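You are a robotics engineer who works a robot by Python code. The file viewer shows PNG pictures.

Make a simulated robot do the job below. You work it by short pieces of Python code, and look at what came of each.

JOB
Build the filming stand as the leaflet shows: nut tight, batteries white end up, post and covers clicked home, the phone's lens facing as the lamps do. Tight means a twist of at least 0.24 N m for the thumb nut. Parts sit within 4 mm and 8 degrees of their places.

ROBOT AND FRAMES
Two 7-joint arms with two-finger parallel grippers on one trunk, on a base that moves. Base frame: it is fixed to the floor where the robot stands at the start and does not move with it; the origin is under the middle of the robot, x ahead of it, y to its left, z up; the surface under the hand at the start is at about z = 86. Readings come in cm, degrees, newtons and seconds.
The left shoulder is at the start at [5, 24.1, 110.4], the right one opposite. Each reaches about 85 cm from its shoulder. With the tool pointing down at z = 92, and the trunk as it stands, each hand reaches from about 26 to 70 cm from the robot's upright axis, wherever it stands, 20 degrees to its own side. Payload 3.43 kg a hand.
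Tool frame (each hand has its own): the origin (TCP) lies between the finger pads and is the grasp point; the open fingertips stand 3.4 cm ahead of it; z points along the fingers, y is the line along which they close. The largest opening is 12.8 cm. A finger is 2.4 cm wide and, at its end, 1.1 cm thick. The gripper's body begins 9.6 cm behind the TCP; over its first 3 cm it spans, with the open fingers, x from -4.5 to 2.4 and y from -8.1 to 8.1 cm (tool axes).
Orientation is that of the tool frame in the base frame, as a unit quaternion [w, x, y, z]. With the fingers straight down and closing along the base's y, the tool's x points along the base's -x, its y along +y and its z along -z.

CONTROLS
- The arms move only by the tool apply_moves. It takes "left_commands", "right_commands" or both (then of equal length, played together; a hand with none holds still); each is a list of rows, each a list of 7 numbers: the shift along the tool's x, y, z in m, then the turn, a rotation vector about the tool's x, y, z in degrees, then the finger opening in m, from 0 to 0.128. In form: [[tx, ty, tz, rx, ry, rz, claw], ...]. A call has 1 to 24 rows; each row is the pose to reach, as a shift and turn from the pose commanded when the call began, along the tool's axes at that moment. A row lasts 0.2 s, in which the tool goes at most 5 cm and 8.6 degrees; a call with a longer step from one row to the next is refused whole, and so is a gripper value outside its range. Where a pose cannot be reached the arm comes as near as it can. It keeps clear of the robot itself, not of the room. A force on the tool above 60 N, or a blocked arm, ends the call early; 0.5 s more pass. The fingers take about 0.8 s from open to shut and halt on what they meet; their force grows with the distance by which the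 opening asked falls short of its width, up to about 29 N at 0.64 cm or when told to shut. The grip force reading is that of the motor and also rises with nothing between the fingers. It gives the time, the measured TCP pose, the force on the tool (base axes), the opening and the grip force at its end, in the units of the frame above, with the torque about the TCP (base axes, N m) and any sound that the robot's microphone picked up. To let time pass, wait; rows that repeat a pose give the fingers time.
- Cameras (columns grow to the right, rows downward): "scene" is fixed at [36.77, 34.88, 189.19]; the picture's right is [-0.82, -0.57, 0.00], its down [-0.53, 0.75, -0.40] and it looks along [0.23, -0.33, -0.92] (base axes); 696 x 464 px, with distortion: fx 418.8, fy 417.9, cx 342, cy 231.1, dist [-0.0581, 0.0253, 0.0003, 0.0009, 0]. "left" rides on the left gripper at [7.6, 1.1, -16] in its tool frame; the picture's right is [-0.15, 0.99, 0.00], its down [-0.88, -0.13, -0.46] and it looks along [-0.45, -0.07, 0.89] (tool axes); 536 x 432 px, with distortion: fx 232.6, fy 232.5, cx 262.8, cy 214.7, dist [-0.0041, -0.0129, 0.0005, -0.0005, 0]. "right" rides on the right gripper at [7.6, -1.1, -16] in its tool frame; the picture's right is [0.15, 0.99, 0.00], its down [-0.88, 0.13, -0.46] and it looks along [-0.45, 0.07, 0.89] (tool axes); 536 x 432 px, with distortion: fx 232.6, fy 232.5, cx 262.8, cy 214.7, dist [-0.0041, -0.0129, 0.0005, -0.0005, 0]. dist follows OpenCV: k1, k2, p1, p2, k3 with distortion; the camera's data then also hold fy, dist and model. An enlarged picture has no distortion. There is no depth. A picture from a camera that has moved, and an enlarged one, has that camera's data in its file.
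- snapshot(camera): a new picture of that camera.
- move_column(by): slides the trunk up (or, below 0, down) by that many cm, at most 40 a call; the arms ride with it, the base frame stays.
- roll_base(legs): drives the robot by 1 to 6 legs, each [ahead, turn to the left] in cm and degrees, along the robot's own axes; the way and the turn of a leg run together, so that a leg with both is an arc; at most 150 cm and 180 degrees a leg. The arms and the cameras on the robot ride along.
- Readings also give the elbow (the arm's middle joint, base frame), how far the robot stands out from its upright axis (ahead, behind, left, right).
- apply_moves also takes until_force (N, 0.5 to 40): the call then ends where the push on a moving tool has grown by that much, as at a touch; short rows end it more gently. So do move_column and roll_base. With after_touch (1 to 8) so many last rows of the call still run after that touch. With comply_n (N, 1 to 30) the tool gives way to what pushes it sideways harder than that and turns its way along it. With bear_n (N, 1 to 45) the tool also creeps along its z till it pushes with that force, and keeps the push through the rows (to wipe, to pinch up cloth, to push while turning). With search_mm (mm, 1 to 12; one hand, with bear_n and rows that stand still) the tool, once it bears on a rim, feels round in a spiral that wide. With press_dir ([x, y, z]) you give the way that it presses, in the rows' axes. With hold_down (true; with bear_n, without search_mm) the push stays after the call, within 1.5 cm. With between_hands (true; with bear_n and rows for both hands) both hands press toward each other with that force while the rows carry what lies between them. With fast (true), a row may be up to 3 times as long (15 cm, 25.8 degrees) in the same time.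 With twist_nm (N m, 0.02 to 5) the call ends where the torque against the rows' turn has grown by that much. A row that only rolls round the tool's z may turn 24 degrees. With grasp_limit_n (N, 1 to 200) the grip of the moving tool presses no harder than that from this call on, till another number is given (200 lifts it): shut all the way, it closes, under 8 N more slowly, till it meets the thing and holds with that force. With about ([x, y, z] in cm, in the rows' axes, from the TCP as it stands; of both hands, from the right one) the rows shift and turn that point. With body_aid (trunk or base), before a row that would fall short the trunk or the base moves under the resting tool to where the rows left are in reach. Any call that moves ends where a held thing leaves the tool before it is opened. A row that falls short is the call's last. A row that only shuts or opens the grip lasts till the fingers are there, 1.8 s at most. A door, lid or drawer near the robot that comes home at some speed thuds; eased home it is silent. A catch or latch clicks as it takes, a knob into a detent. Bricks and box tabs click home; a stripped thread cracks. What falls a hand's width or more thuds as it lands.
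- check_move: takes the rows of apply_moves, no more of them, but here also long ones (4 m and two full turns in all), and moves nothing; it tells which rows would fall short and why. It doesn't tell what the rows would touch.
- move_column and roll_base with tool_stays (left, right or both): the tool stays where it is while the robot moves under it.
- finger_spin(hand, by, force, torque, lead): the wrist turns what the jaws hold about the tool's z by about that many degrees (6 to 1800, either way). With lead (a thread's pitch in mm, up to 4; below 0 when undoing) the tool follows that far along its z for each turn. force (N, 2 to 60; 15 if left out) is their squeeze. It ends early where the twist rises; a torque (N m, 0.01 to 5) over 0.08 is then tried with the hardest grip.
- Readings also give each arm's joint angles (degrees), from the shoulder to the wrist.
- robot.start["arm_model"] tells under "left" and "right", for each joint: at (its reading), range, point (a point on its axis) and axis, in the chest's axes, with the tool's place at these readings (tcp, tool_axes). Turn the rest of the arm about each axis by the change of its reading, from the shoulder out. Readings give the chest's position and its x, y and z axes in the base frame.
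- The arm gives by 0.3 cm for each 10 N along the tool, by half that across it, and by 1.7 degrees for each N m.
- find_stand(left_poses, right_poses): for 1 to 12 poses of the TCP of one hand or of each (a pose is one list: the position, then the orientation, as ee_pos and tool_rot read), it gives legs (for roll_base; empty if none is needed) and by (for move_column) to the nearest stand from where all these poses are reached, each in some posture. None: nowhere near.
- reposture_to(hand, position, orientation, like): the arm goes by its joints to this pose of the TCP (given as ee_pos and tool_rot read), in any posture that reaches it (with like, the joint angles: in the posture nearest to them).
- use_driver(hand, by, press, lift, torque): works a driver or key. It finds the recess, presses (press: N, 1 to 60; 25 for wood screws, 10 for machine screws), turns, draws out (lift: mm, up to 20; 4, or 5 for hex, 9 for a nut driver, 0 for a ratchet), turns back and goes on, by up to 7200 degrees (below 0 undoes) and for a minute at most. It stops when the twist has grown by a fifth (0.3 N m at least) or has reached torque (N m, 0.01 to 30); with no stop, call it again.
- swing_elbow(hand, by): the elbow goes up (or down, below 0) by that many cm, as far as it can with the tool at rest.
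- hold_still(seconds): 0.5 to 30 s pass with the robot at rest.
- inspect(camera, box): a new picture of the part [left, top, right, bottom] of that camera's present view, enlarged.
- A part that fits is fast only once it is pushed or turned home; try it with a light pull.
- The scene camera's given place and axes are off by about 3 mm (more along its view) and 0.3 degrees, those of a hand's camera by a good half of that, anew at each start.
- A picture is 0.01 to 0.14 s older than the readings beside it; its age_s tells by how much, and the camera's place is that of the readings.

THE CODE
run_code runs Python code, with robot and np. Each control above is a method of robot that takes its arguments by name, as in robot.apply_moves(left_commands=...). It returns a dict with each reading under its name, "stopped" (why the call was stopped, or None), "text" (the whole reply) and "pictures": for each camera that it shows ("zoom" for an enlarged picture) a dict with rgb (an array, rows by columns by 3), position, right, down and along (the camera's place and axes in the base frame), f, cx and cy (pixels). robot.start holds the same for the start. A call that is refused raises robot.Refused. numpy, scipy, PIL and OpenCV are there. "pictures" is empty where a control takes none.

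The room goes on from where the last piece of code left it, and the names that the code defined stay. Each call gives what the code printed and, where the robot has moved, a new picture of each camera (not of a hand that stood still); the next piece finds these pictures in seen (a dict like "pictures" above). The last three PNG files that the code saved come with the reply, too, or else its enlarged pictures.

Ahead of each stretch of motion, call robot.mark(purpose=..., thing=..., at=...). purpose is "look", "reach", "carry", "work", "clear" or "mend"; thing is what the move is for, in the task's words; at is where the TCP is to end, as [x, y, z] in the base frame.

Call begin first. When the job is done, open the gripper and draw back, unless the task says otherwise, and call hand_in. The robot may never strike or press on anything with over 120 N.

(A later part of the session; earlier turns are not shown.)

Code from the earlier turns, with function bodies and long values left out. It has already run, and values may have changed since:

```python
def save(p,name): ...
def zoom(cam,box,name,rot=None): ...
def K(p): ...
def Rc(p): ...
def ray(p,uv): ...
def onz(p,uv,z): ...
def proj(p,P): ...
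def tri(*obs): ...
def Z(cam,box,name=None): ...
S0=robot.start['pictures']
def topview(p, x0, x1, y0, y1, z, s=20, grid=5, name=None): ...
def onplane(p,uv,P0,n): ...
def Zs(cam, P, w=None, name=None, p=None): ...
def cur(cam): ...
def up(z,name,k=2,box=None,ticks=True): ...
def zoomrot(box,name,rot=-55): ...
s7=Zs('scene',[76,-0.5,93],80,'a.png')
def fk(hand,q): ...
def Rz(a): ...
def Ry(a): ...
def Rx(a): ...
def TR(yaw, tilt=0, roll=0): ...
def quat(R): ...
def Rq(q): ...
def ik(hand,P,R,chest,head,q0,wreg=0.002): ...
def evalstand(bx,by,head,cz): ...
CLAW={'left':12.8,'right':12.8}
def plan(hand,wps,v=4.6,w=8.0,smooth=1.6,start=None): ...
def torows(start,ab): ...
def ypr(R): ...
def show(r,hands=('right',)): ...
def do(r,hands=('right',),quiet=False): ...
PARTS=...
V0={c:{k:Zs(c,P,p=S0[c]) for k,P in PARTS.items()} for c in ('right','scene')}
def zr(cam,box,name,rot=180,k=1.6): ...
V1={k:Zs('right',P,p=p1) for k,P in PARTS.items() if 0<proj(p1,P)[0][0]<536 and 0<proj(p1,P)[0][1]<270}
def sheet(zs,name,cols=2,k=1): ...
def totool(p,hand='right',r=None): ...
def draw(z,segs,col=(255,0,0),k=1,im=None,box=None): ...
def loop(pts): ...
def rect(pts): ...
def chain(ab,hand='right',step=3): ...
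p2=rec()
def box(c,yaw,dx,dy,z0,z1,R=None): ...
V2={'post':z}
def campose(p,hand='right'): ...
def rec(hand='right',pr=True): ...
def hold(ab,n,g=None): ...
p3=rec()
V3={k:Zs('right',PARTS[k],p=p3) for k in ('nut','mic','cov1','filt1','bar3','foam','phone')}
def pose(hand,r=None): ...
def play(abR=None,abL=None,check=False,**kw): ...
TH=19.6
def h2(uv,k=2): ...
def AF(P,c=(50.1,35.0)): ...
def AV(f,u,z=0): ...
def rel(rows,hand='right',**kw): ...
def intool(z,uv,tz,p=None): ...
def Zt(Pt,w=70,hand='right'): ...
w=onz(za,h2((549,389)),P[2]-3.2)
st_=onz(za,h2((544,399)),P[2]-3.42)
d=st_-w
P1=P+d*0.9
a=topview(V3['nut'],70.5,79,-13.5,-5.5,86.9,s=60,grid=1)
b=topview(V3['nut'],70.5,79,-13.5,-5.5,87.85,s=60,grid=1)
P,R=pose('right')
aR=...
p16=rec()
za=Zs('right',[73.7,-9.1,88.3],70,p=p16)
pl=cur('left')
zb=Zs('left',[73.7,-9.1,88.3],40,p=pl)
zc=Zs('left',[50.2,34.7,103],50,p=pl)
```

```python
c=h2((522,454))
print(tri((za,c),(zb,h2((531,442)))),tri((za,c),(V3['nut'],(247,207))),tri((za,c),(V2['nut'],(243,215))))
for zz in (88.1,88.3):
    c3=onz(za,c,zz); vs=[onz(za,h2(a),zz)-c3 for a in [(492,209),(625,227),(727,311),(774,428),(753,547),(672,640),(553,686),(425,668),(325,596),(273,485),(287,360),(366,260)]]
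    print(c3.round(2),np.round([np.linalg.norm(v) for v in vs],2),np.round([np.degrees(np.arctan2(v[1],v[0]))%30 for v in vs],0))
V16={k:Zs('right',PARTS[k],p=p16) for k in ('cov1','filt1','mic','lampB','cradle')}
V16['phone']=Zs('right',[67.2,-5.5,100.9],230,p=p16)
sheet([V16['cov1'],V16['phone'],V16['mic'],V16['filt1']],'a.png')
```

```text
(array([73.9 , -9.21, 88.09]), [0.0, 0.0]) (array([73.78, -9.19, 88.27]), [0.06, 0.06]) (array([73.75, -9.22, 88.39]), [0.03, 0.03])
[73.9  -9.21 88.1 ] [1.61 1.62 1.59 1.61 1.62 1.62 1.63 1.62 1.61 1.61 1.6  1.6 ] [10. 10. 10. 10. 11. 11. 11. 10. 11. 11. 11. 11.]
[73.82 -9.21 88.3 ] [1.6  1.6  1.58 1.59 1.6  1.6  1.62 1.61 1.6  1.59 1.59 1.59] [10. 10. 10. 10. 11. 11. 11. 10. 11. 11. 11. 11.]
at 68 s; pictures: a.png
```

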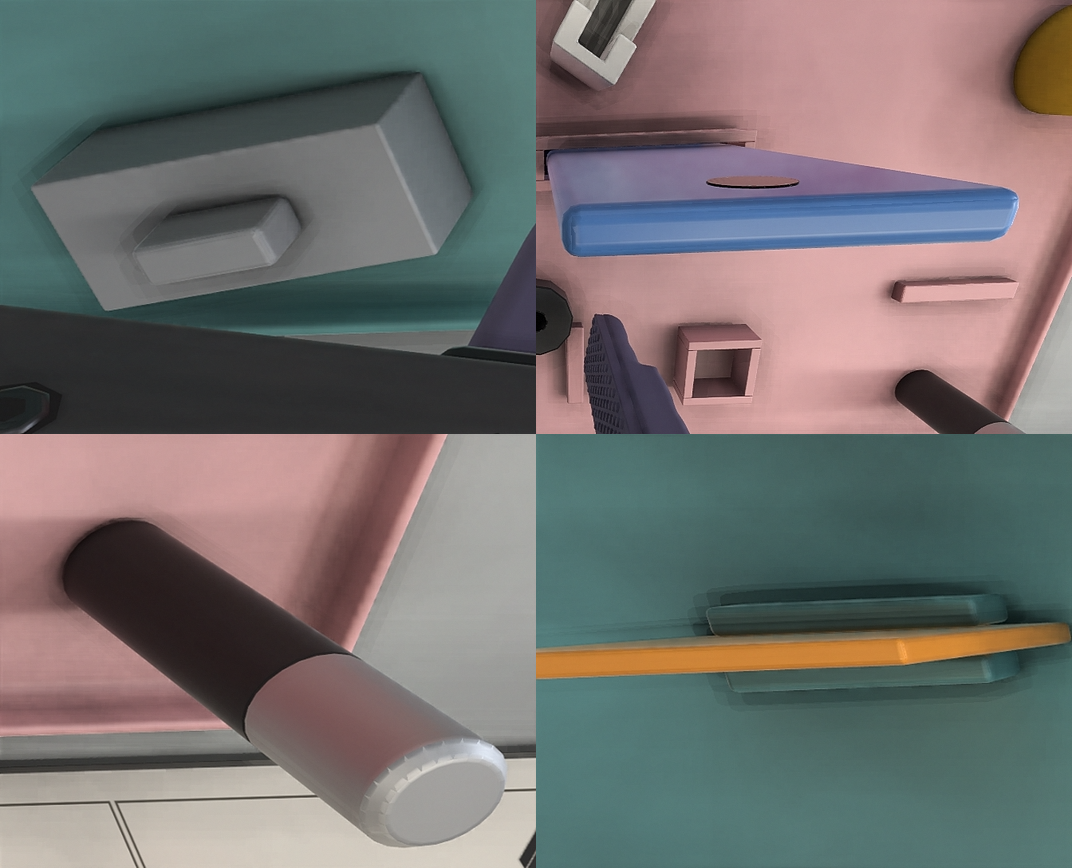

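```python
aR=plan('right',[dict(P=[73.84,-9.21,91.5],R=TR(-4.5),v=1.0),dict(P=[73.84,-9.21,90.6],v=.2)],smooth=1)
r=play(aR,until_force=2.5); p17=rec()
za=Zt([0,0,2.5]); up(za,'a.png')
```

```text
right t 70.6 P [74.06 -9.1  90.83] ypr [-4.7 -0.   0. ] F [-0.6, 0.1, -0.1] M [-0.01, -0.01, 0.01] gap 4.21 gf 0.0 q [88.9, 76.7, -98.4, 85.3, 90.5, -80.5, 31.9] elb [46.7, -20.73, 119.25]
STOPPED stopped in row 8 (right hand): the force on the tool changed by as much as was asked; the commanded pose now lies on the row's line, as far along as the tool got
TEXT ["right joints allow a turn about the tool's z of: [140.0, -200.0]", "stopped in row 8 (right hand): the force on the tool changed by as much as was asked; the commanded pose now lies on the row's line, as far along as the tool got"]
camTCP [74.02 -9.09 90.82] [-4.71  0.19 -0.02]
at 71 s; pictures: scene, right, a.png
```

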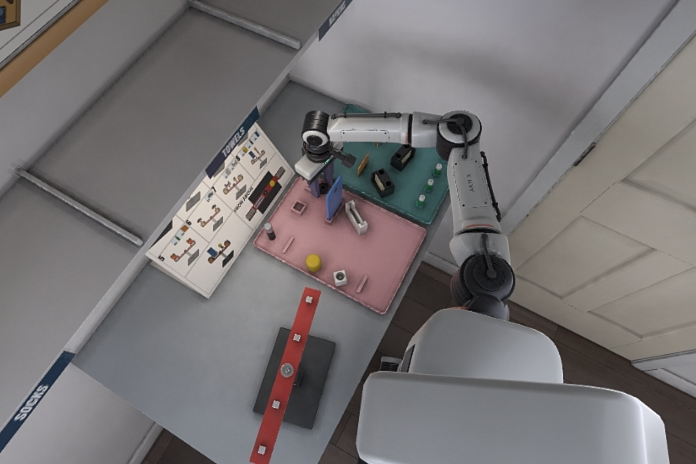

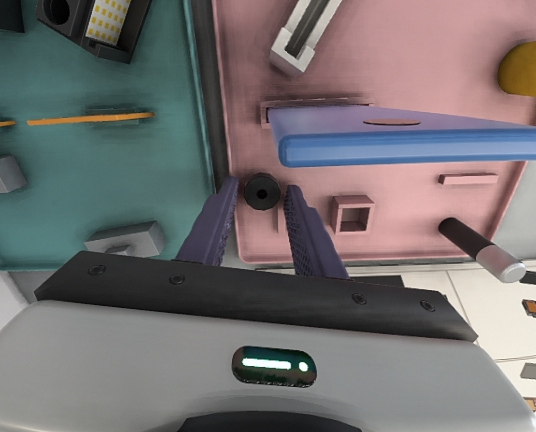

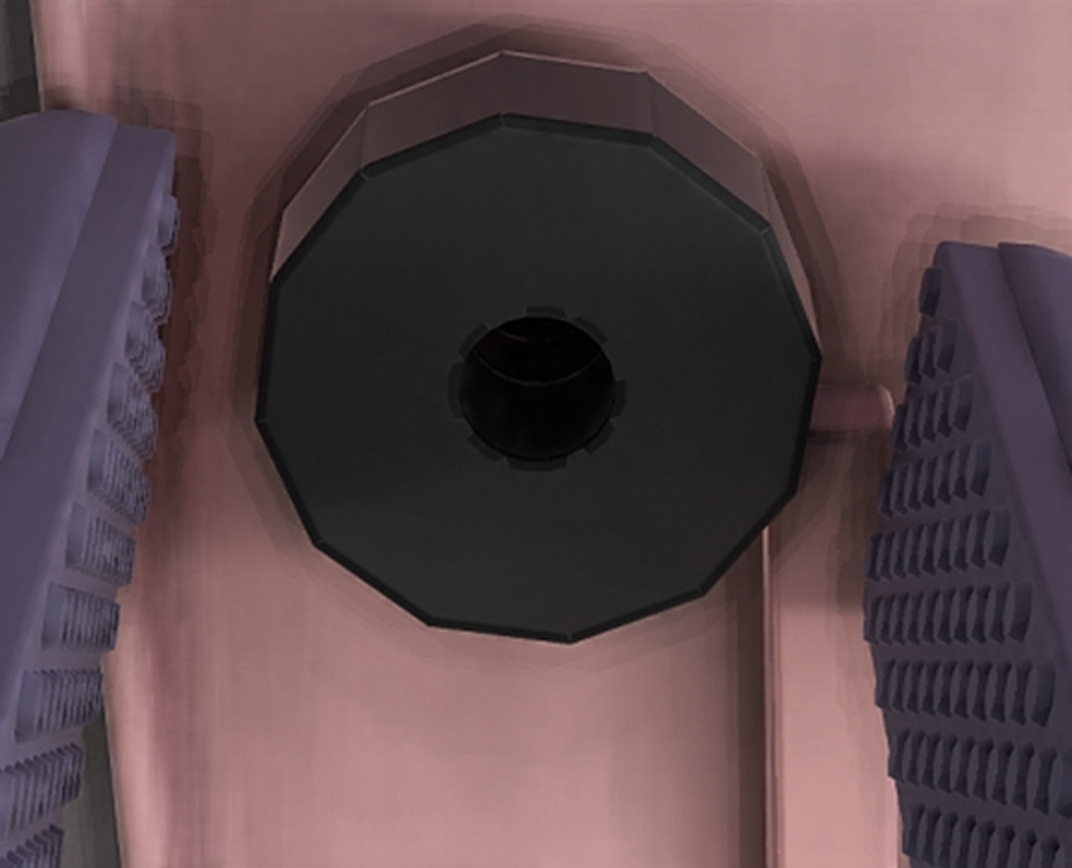

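```python
vs=[h2(a) for a in [(503,112),(655,133),(770,228),(821,357),(796,495),(703,596),(572,644),(429,626),(314,546),(255,421),(271,282),(359,170)]]
for tz in (2.4,2.57,2.7):
    Q=np.array([intool(za,v,tz) for v in vs]); c=Q.mean(0); print(c.round(2),np.linalg.norm(Q-c,axis=1).mean().round(3))
Q=np.array([intool(za,v,2.57) for v in vs]); c=Q.mean(0)
P,R=pose('right'); d=R@np.array([c[0],c[1],0])+[0,0,.05]; print(d)
r=rel([(d,3.9),(d,3.9),(d,0),(d,0),(d,0)]); p18=rec()
za=Zt([0,0,2.5]); up(za,'a.png')
```

```text
[0.32 0.   2.4 ] 1.585
[0.25 0.01 2.57] 1.6
[0.2  0.02 2.7 ] 1.611
[-0.24567657  0.03141693  0.04918346]
right t 72.0 P [73.77 -9.05 90.92] ypr [-4.81 -0.    0.  ] F [0.2, -0.7, -0.8] M [-0.01, -0.01, -0.01] gap 2.93 gf 29.2 q [89.0, 77.1, -98.3, 86.0, 90.3, -80.7, 32.4] elb [46.66, -21.28, 119.38]
TEXT ["right joints allow a turn about the tool's z of: [140.0, -200.0]"]
camTCP [73.74 -9.08 90.85] [-4.78  0.07 -0.1 ]
at 72 s; pictures: scene, right, a.png
```

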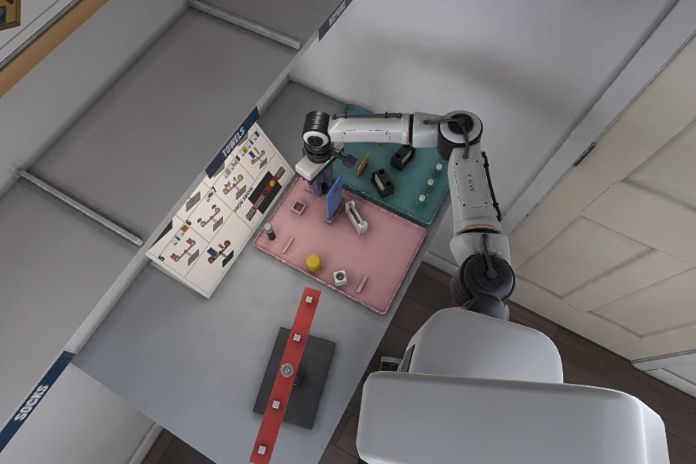

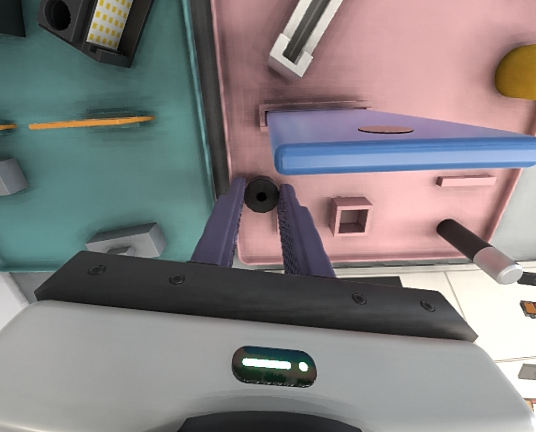

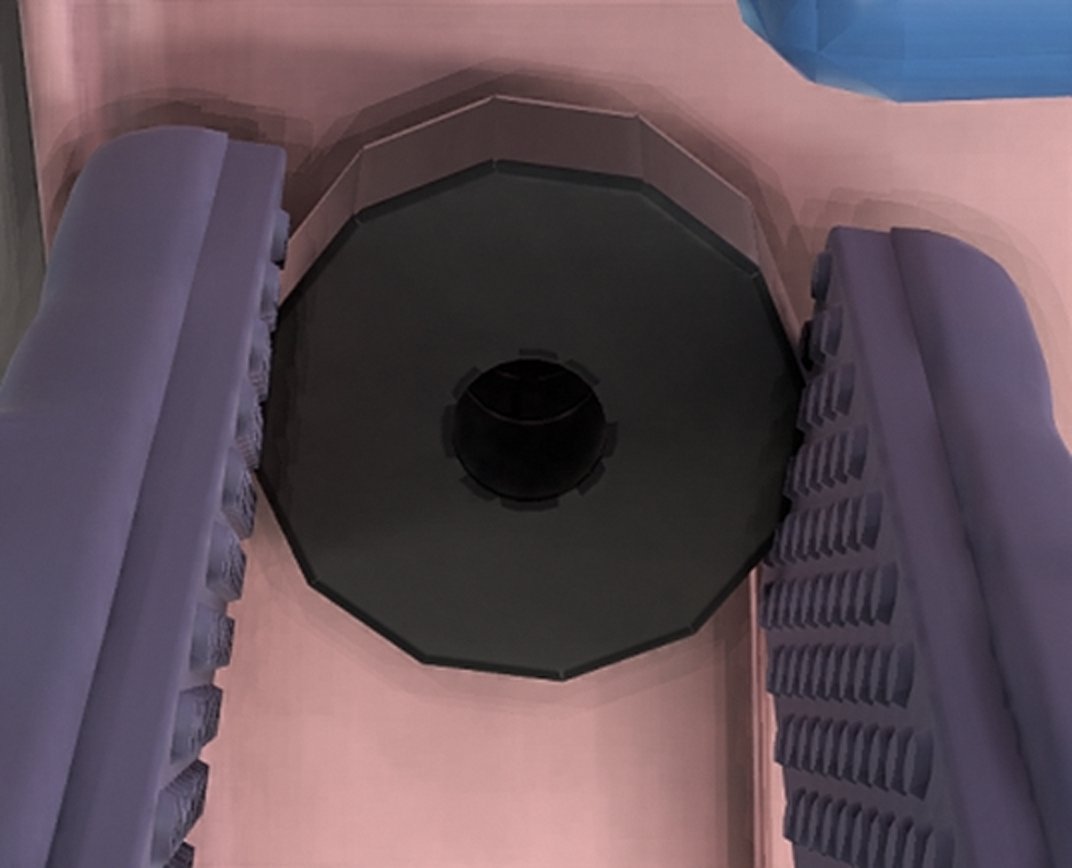

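```python
vs=[h2(a) for a in [(495,159),(644,179),(759,273),(696,632),(564,682),(422,663),(309,586),(355,216)]]
print(np.round((intool(za,vs[0],2.62)+intool(za,vs[4],2.62))/2,2),np.round((intool(za,vs[2],2.62)+intool(za,vs[6],2.62))/2,2),np.round((intool(za,vs[3],2.62)+intool(za,vs[7],2.62))/2,2))
C0=np.array([50.13,34.85,0])
P,R=pose('right')
aR=plan('right',[dict(P=P+[0,0,2],v=1.3),dict(P=[73.5,-8.3,96],v=3),dict(P=[72.7,0,97.5],R=TR(0),v=3.5),dict(P=[70,9,101],R=TR(15)),dict(P=[59,23,110.5],R=TR(65)),dict(P=C0+[0,0,110.7],R=TR(TH+90)),dict(P=C0+[0,0,108.9],v=.9)])
robot.mark(purpose='carry',thing='thumb nut',at=[50.13,34.85,108.3])
r=play(aR); p19=rec()
za=Zt([0,0,4]); up(za,'a.png')
pl=cur('left'); zb=Zs('left',[50.2,34.7,104],50,p=pl); up(zb,'b.png')
```

```text
[-0.02  0.01  2.62] [-0.04  0.01  2.62] [-0.02  0.01  2.62]
right t 77.0 P [ 49.93  34.74 109.04] ypr [109.79   0.35   0.1 ] F [0.9, 0.6, -0.4] M [-0.03, -0.02, 0.03] gap 2.93 gf 28.5 q [103.6, 18.1, -80.1, 107.8, 106.9, -98.9, 1.1] elb [58.82, 6.38, 127.37]
TEXT ["right joints allow a turn about the tool's z of: [210.0, -170.0]"]
camTCP [ 49.94  34.94 109.06] [109.84   0.32   0.02]
at 77 s; pictures: scene, right, a.png, b.png
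```

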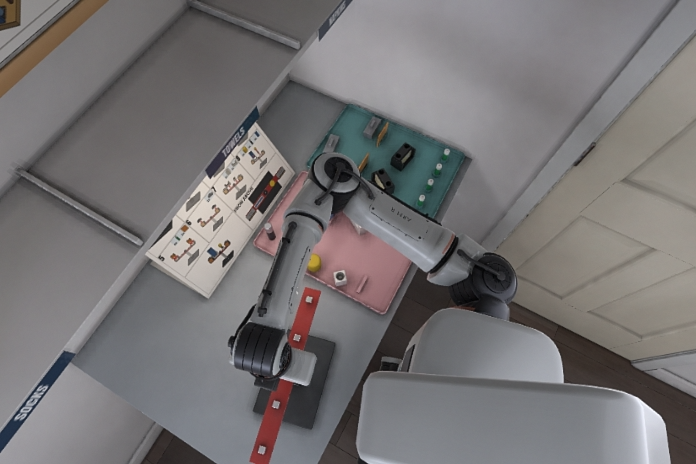

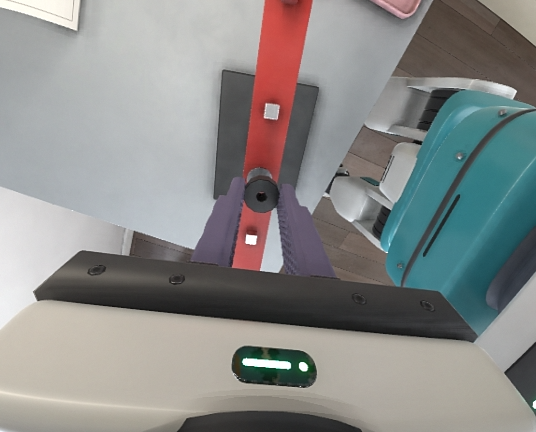

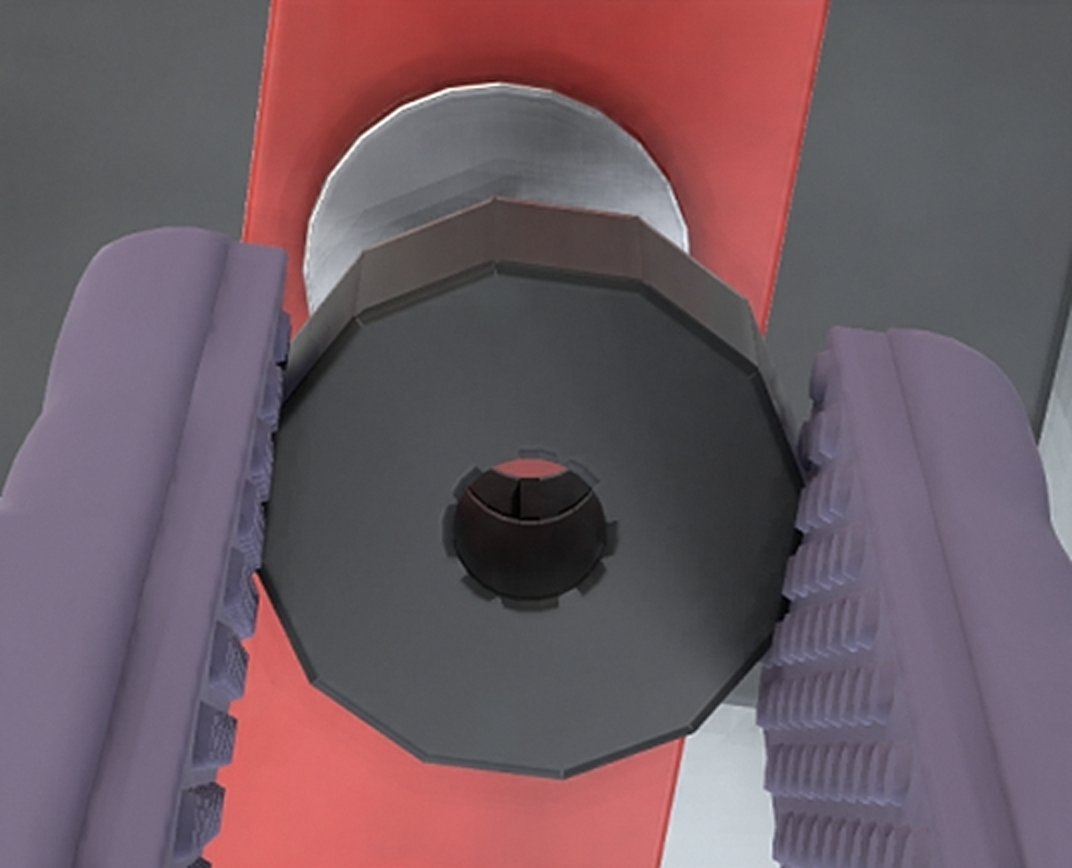

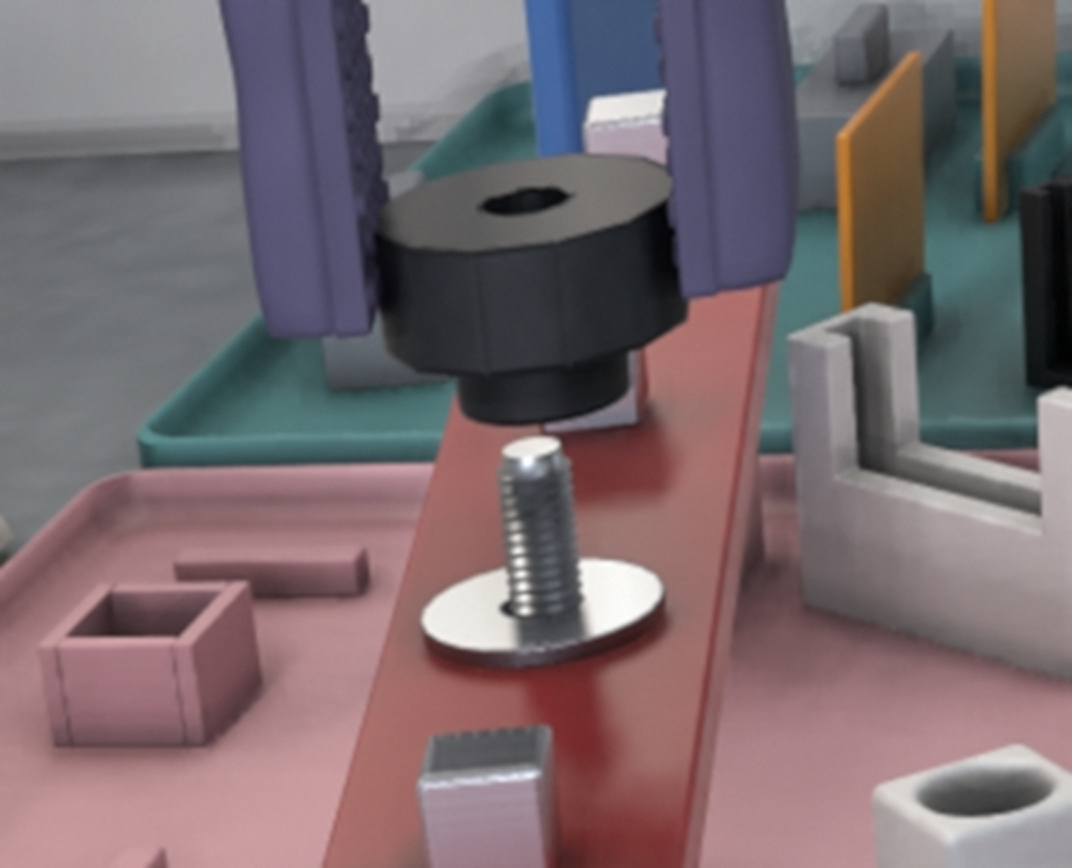

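```python
P,R=pose('right')
print('nut top',AF(onz(za,h2((529,530)),P[2]-2.62)),AF(tri((za,h2((529,530))),(zb,h2((526,200))))[0]),'axis at foot',AF(P+R@[-.03,.01,4.45]))
print('bar edges',[AF(onz(za,h2(a),101.97)) for a in [(271,0),(243,235),(829,0),(765,335)]])
print('washer',[AF(onz(za,h2(a),102.17)) for a in [(510,83),(305,250),(690,255)]])
print('left: stud',AF(onz(zb,h2((532,448)),103.95)),'hub',AF(onz(zb,h2((461,395)),104.65)),AF(onz(zb,h2((629,378)),104.65)))
za1=Zs('right',C0+AV(0,-6.6,103),40,p=p19); za2=Zs('right',C0+AV(0,6.6,103),40,p=p19); sheet([za1,za2],'a.png')
```

```text
nut top [ -0.18   0.04 106.44] [ -0.17   0.06 106.39] axis at foot [ -0.19   0.03 104.61]
bar edges [array([  1.79,  -1.55, 101.97]), array([  1.8 ,   0.07, 101.97]), array([ -1.83,  -2.1 , 101.97]), array([ -1.82,   0.24, 101.97])]
washer [array([  0.17,  -1.3 , 102.17]), array([  1.37,   0.04, 102.17]), array([ -1.2 ,  -0.31, 102.17])]
left: stud [  0.04  -0.02 103.95] hub [  0.68   0.3  104.65] [ -1.04   0.33 104.65]
at 77 s; pictures: a.png
```

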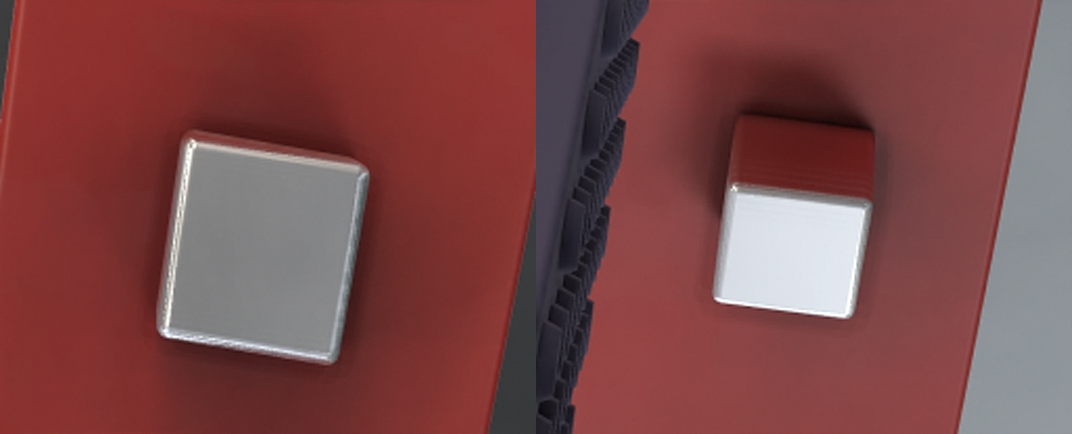

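```python
for zz in (102.9,103.0,103.1):
    a=onz(za1,(263.5,249),zz); b=onz(za2,(257,252),zz); print(AF(a),AF(b),AF((a+b)/2),np.linalg.norm(a-b).round(3))
print(AF(tri((za2,(257,252)),(zb,h2((488,756))))[0]))
```

```text
[ -0.07  -6.59 102.9 ] [  0.    6.9 102.9] [ -0.03   0.16 102.9 ] 13.482
[ -0.07  -6.59 103.  ] [  0.01   6.83 103.  ] [ -0.03   0.12 103.  ] 13.421
[ -0.06  -6.6  103.1 ] [  0.01   6.76 103.1 ] [ -0.03   0.08 103.1 ] 13.36
[  0.02   6.63 103.3 ]
at 77 s; pictures: none, as the robot has not moved
```

```python
P1=P+AV(0.19,-0.02)
aR=plan('right',[dict(P=P1+[0,0,-.25],t=2),dict(P=[P1[0],P1[1],106.4],v=.15)],smooth=1)
r=play(aR,until_force=3); p20=rec()
za=Zt([0,0,3.5]); up(za,'a.png')
pl=cur('left'); zb=Zs('left',[50.2,34.7,104],50,p=pl); up(zb,'b.png')
```

```text
right t 80.5 P [ 50.15  34.87 107.33] ypr [109.7    0.35   0.1 ] F [-0.6, -0.7, 0.3] M [0.0, -0.01, -0.02] gap 2.98 gf 29.2 q [101.8, 18.4, -81.3, 108.8, 104.8, -97.7, 1.2] elb [58.82, 6.2, 126.26]
STOPPED stopped in row 15 (right hand): the force on the tool changed by as much as was asked; the commanded pose now lies on the row's line, as far along as the tool got
TEXT ["right joints allow a turn about the tool's z of: [210.0, -170.0]", "stopped in row 15 (right hand): the force on the tool changed by as much as was asked; the commanded pose now lies on the row's line, as far along as the tool got"]
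camTCP [ 50.15  34.92 107.42] [109.6    0.37   0.1 ]
at 80 s; pictures: scene, right, a.png, b.png
```

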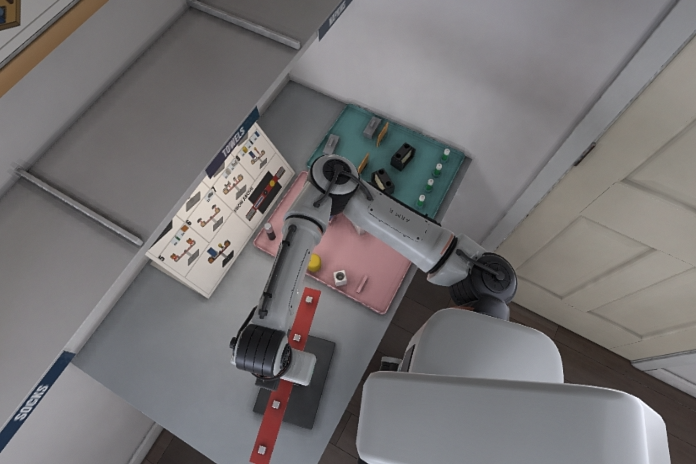

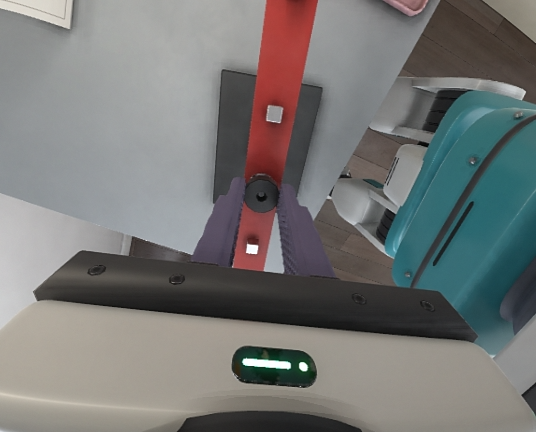

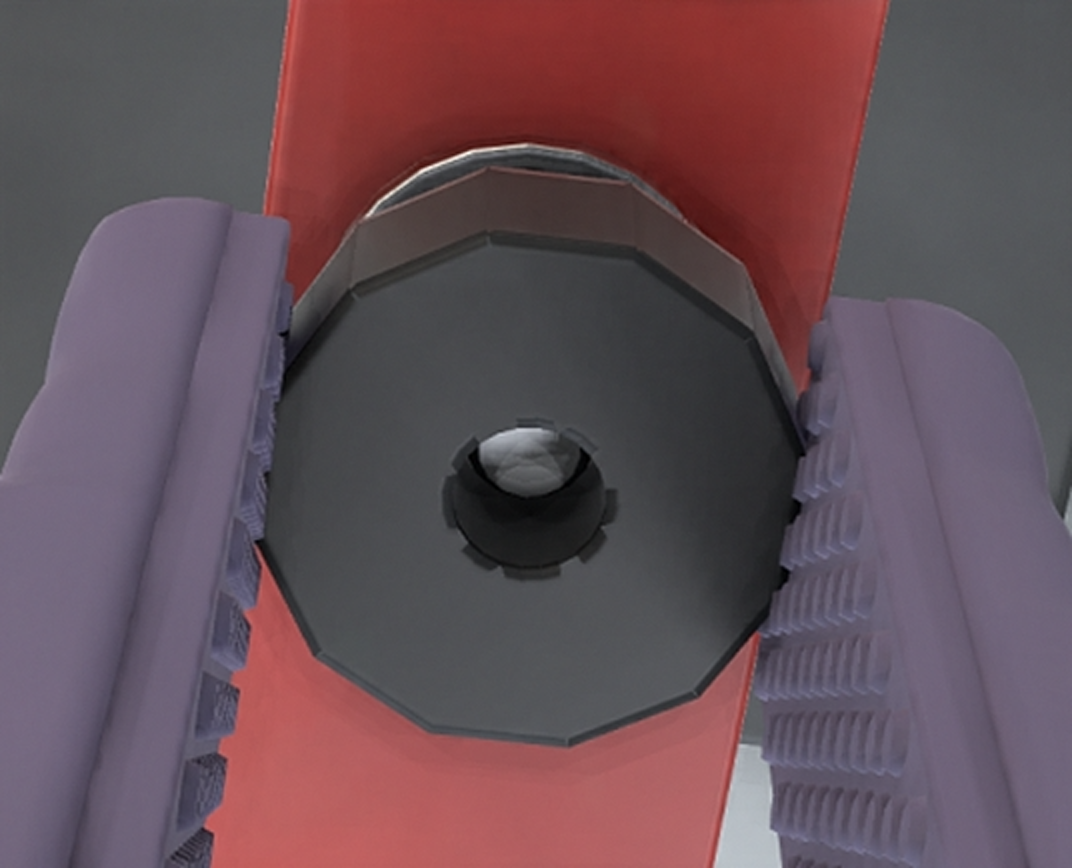

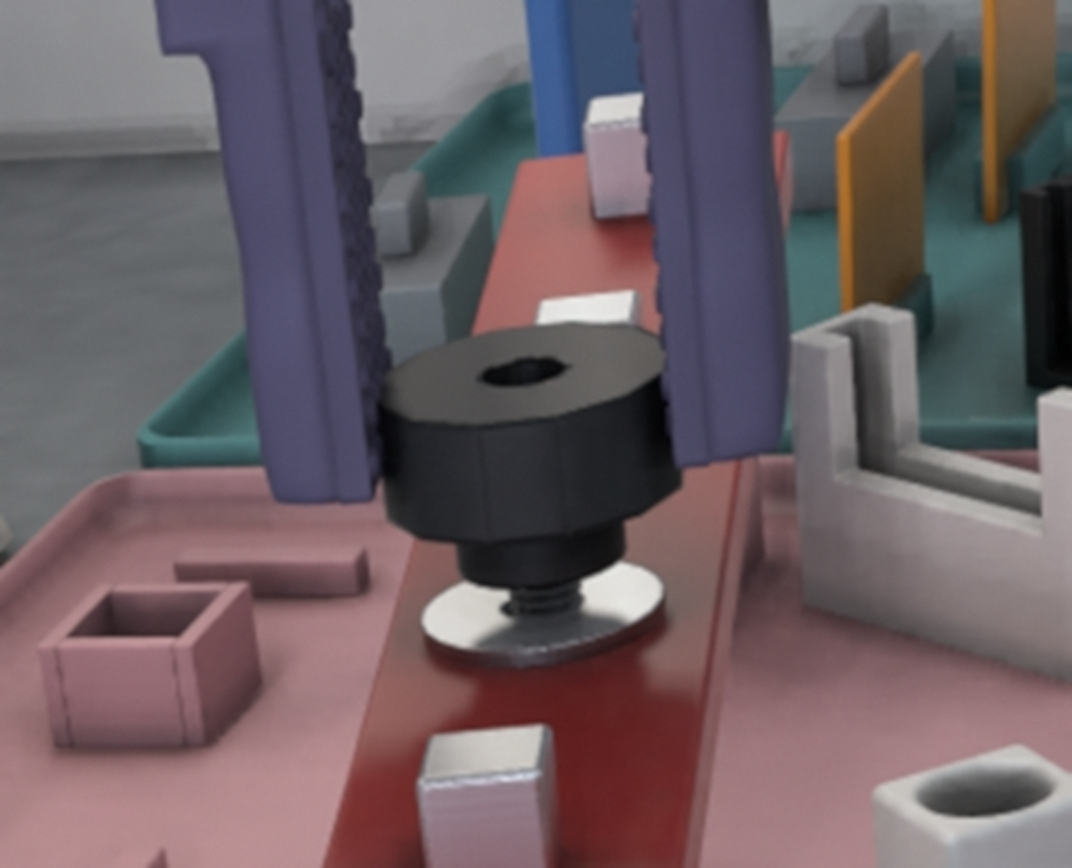

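```python
robot.mark(purpose='work',thing='thumb nut',at=[50.15,34.9,106.65])
SC0=cur('scene')
r=do(robot.finger_spin(hand='right',by=1440,lead=1.25,force=15)); CLAW['right']=r['right_finger_gap']; p21=rec()
za=Zt([0,0,3.5]); up(za,'a.png')
pl=cur('left'); zb=Zs('left',[50.2,34.7,104],50,p=pl); up(zb,'b.png')
```

```text
right t 144.6 P [ 50.22  34.79 106.95] ypr [-80.35  -0.94  -0.49] F [-0.2, 0.2, 0.2] M [-0.04, -0.04, -0.02] gap 4.6 gf 0.1 q [138.6, 11.8, -120.4, 109.2, 134.8, -63.6, 172.3] elb [50.09, 6.73, 142.57]
TEXT ['fingers rolled: 1090.0', 'strokes: 7']
camTCP [ 50.09  34.63 106.97] [-80.45  -0.75  -0.54]
at 145 s; pictures: scene, right, a.png, b.png
```

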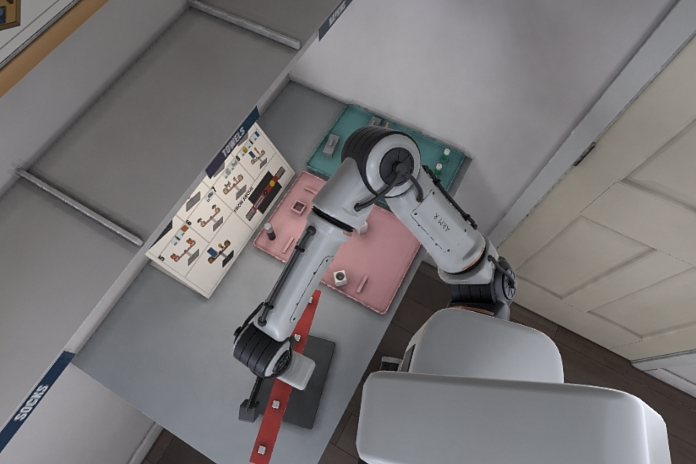

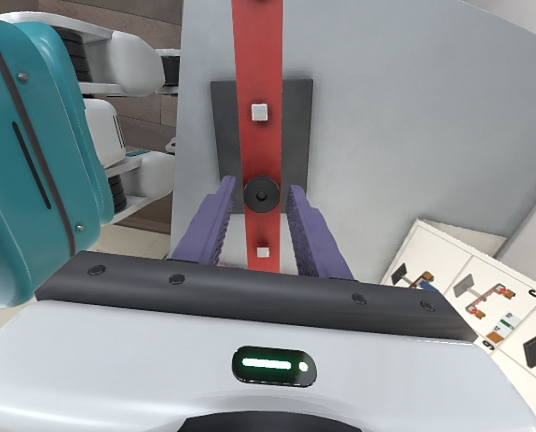

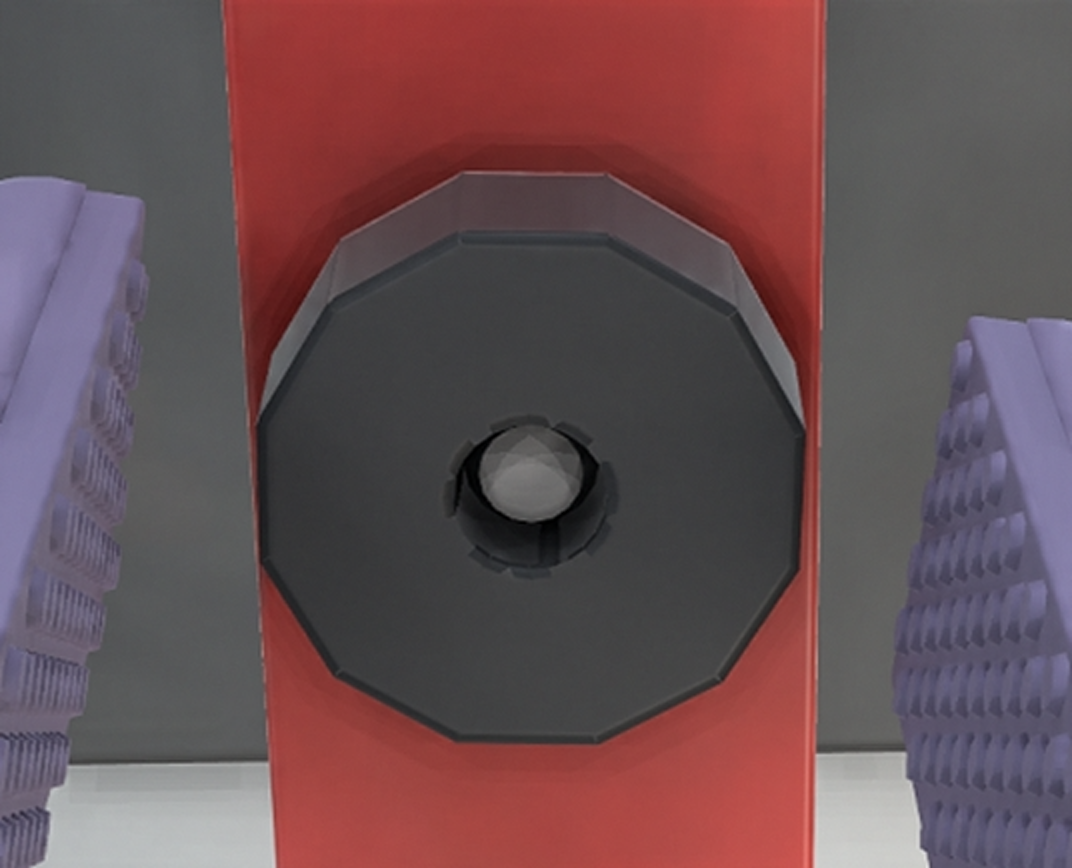

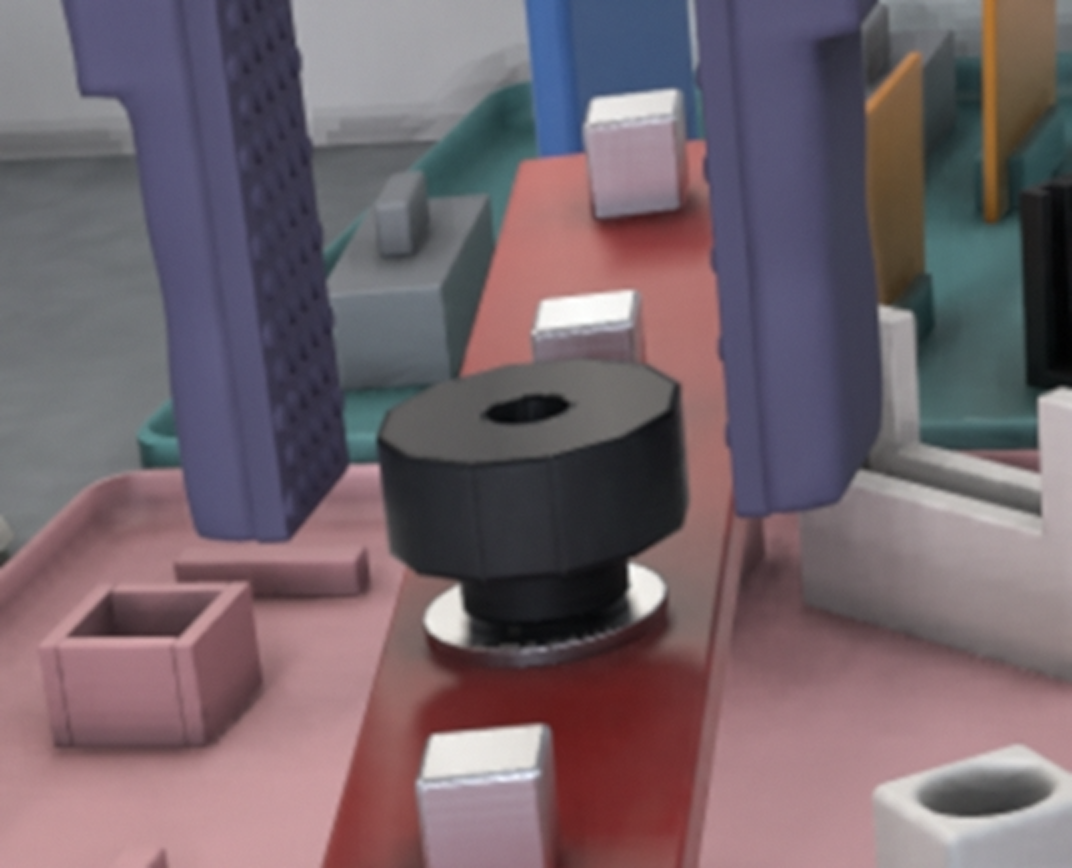

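```python
r=do(robot.finger_spin(hand='right',by=1260,lead=1.25,force=15,torque=0.33)); CLAW['right']=r['right_finger_gap']; print(r['text']); p21=rec()
za=Zt([0,0,3.5]); up(za,'a.png')
pl=cur('left'); zb=Zs('left',[50.2,34.7,104],50,p=pl); up(zb,'b.png')
```

```text
right t 180.4 P [ 50.07  34.86 106.93] ypr [-21.78  -0.92   0.52] F [0.4, -0.7, -0.5] M [0.02, -0.01, 0.0] gap 4.46 gf 0.0 q [114.9, 19.4, -95.9, 109.5, 113.4, -83.8, 128.3] elb [57.03, 5.17, 132.28]
STOPPED the twist at the wrist rose to the torque asked for
TEXT ['fingers rolled: 325.0', 'strokes: 4', 'stopped: the twist at the wrist rose to the torque asked for']
t: 180.4
left_ee_pos: [34.61, 70.87, 109.97]
left_tool_rot: [0.321, 0.67, -0.396, 0.54]
left_contact_force: [0.0, -0.3, -0.3]
left_mean force: [0.1, 0.19, 0.0]
left_moment: [-0.02, 0.02, 0.0]
left_finger_gap: 12.79
left_finger_force: 0.0
left_joint angles: [116.1, 107.6, -117.2, 99.0, -20.0, 86.6, -90.1]
left_elbow: [-2.54, 76.44, 115.64]
right_ee_pos: [50.07, 34.86, 106.93]
right_tool_rot: [-0.007, 0.189, 0.982, 0.006]
right_contact_force: [0.4, -0.7, -0.5]
right_mean force: [-0.12, 0.05, 0.01]
right_moment: [0.02, -0.01, 0.0]
right_finger_gap: 4.46
right_finger_force: 0.0
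right_joint angles: [114.9, 19.4, -95.9, 109.5, 113.4, -83.8, 128.3]
right_elbow: [57.03, 5.17, 132.28]
trunk travel left (down, up): [-37.1, 3.0]
robot x, y, heading: [16.02, 25.85, 18.9]
stands out: [41.2, 28.0, 64.2, 37.9]
chest position: [16.19, 25.71, 119.92]
chest axes: [[0.9474, 0.32, 0.0], [-0.32, 0.9474, 0.0], [0.0, 0.0, 1.0]]
fingers rolled: 325.0
strokes: 4
stopped: the twist at the wrist rose to the torque asked for
camTCP [ 50.02  34.7  106.76] [-21.81  -0.9    0.65]
at 180 s; pictures: scene, right, a.png, b.png
```

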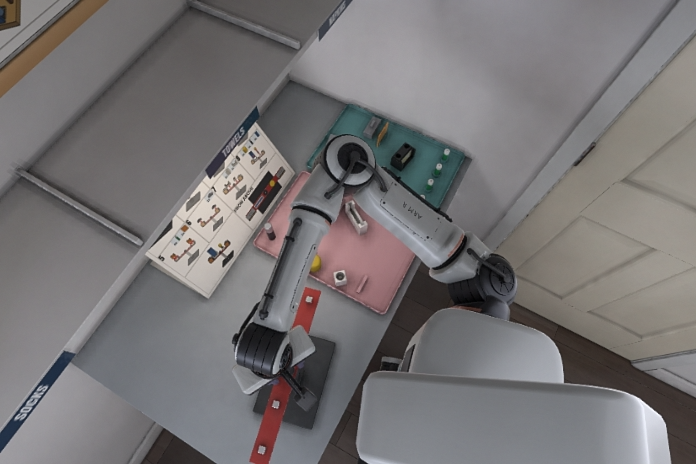

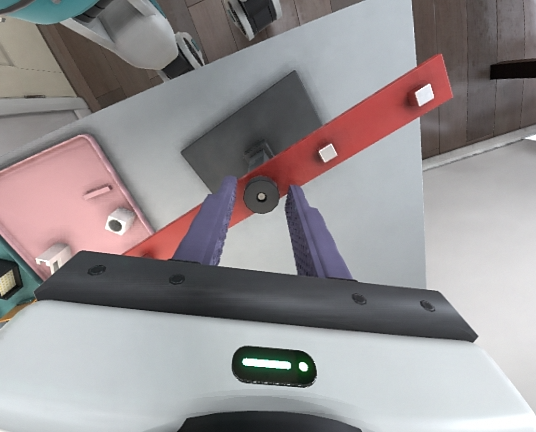

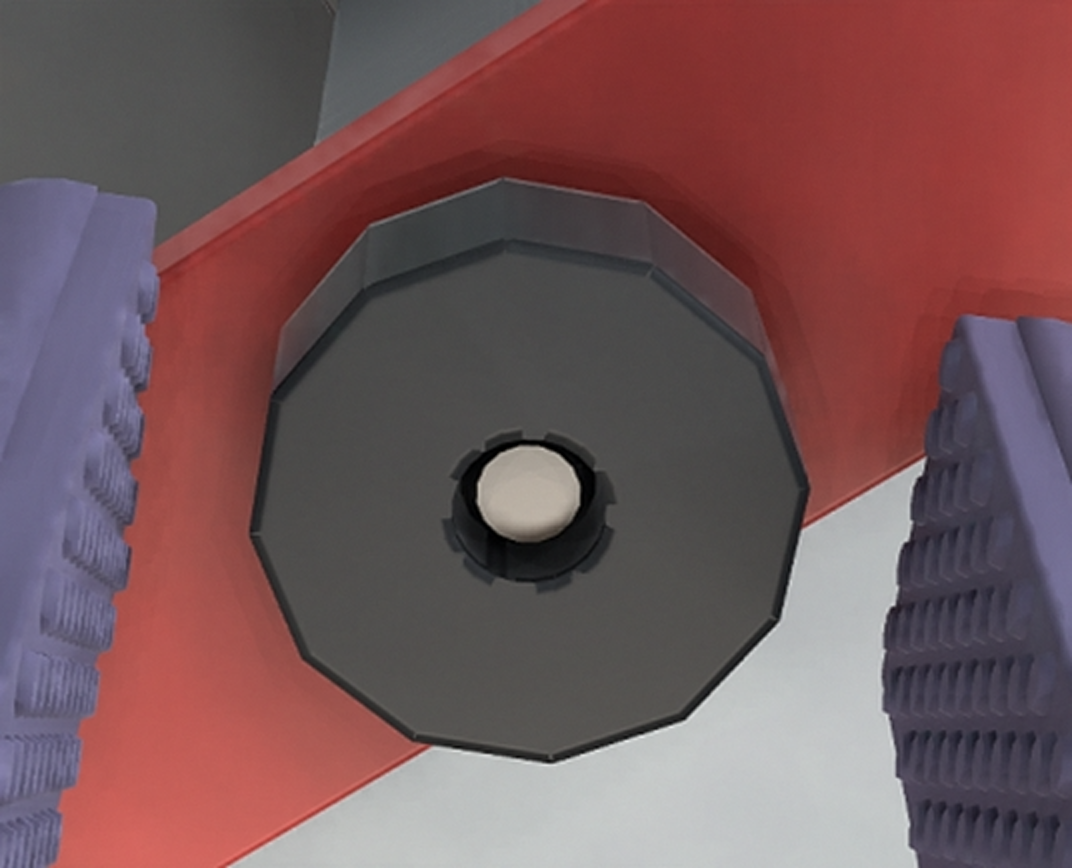

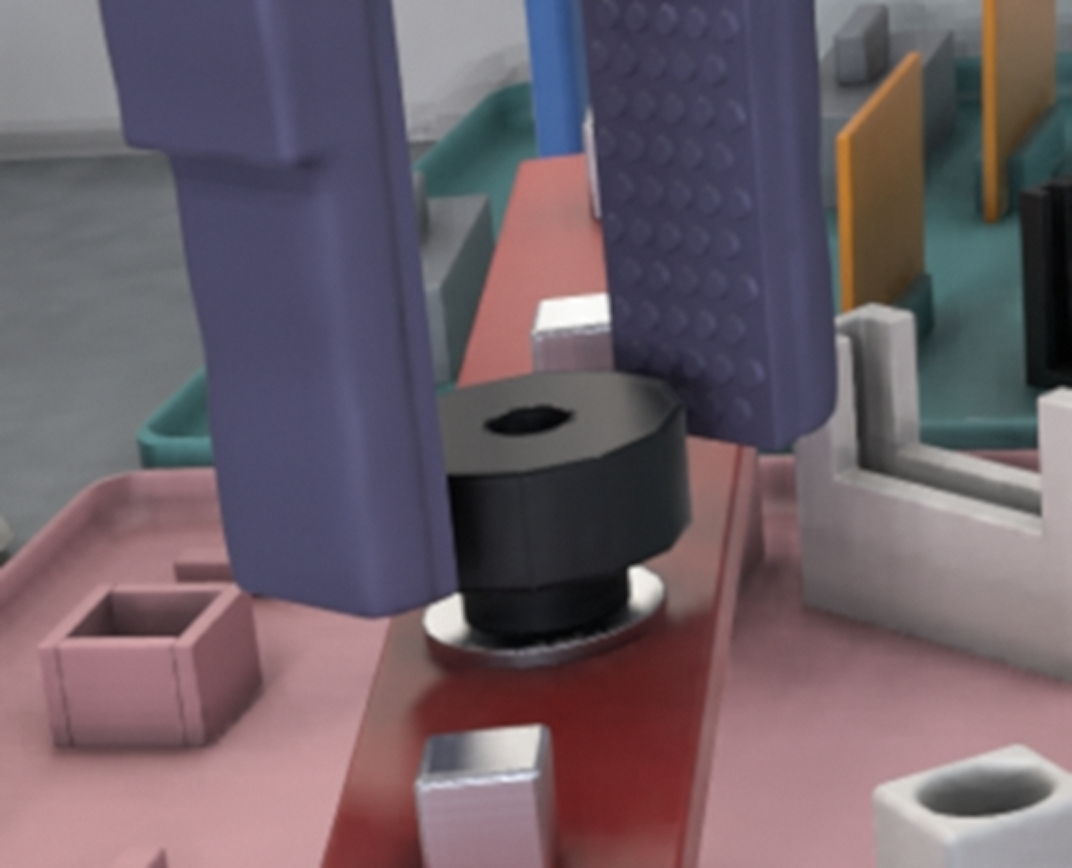

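```python
P,R=pose('right')
aR=plan('right',[dict(P=P+[0,0,2.6],R=TR(-22),v=2),dict(P=[57,8,108.5],R=TR(-25),g=4.6),dict(P=[60,-17,101],R=TR(-29)),dict(P=[60.8,-20.3,97],v=3),dict(P=[60.8,-20.3,95],v=1.1)])
robot.mark(purpose='reach',thing='lamp housing',at=[60.8,-20.3,91.2])
r=play(aR); p22=rec()
za=Zs('right',[60.8,-20.3,89.5],120,p=p22); up(za,'a.png')
pl=cur('left'); zb=Zs('left',[60.8,-20.3,89],40,p=pl); up(zb,'b.png')
SB=[Zs('scene',C0+AV(0,u,102.4),p=S0['scene']) for u in (-11,0,11)]; sheet(SB,'c.png')
```

```text
right t 184.6 P [ 61.06 -20.4   95.14] ypr [-28.71  -0.14  -0.39] F [0.6, 0.5, 0.3] M [0.01, 0.0, -0.01] gap 4.58 gf 0.1 q [111.9, 107.7, -107.5, 103.8, 84.3, -95.2, 44.2] elb [31.92, -26.21, 116.42]
TEXT ["right joints allow a turn about the tool's z of: [120.0, -210.0]"]
camTCP [ 61.   -20.34  95.22] [-28.67  -0.11  -0.4 ]
at 185 s; pictures: scene, right, a.png, b.png, c.png
```

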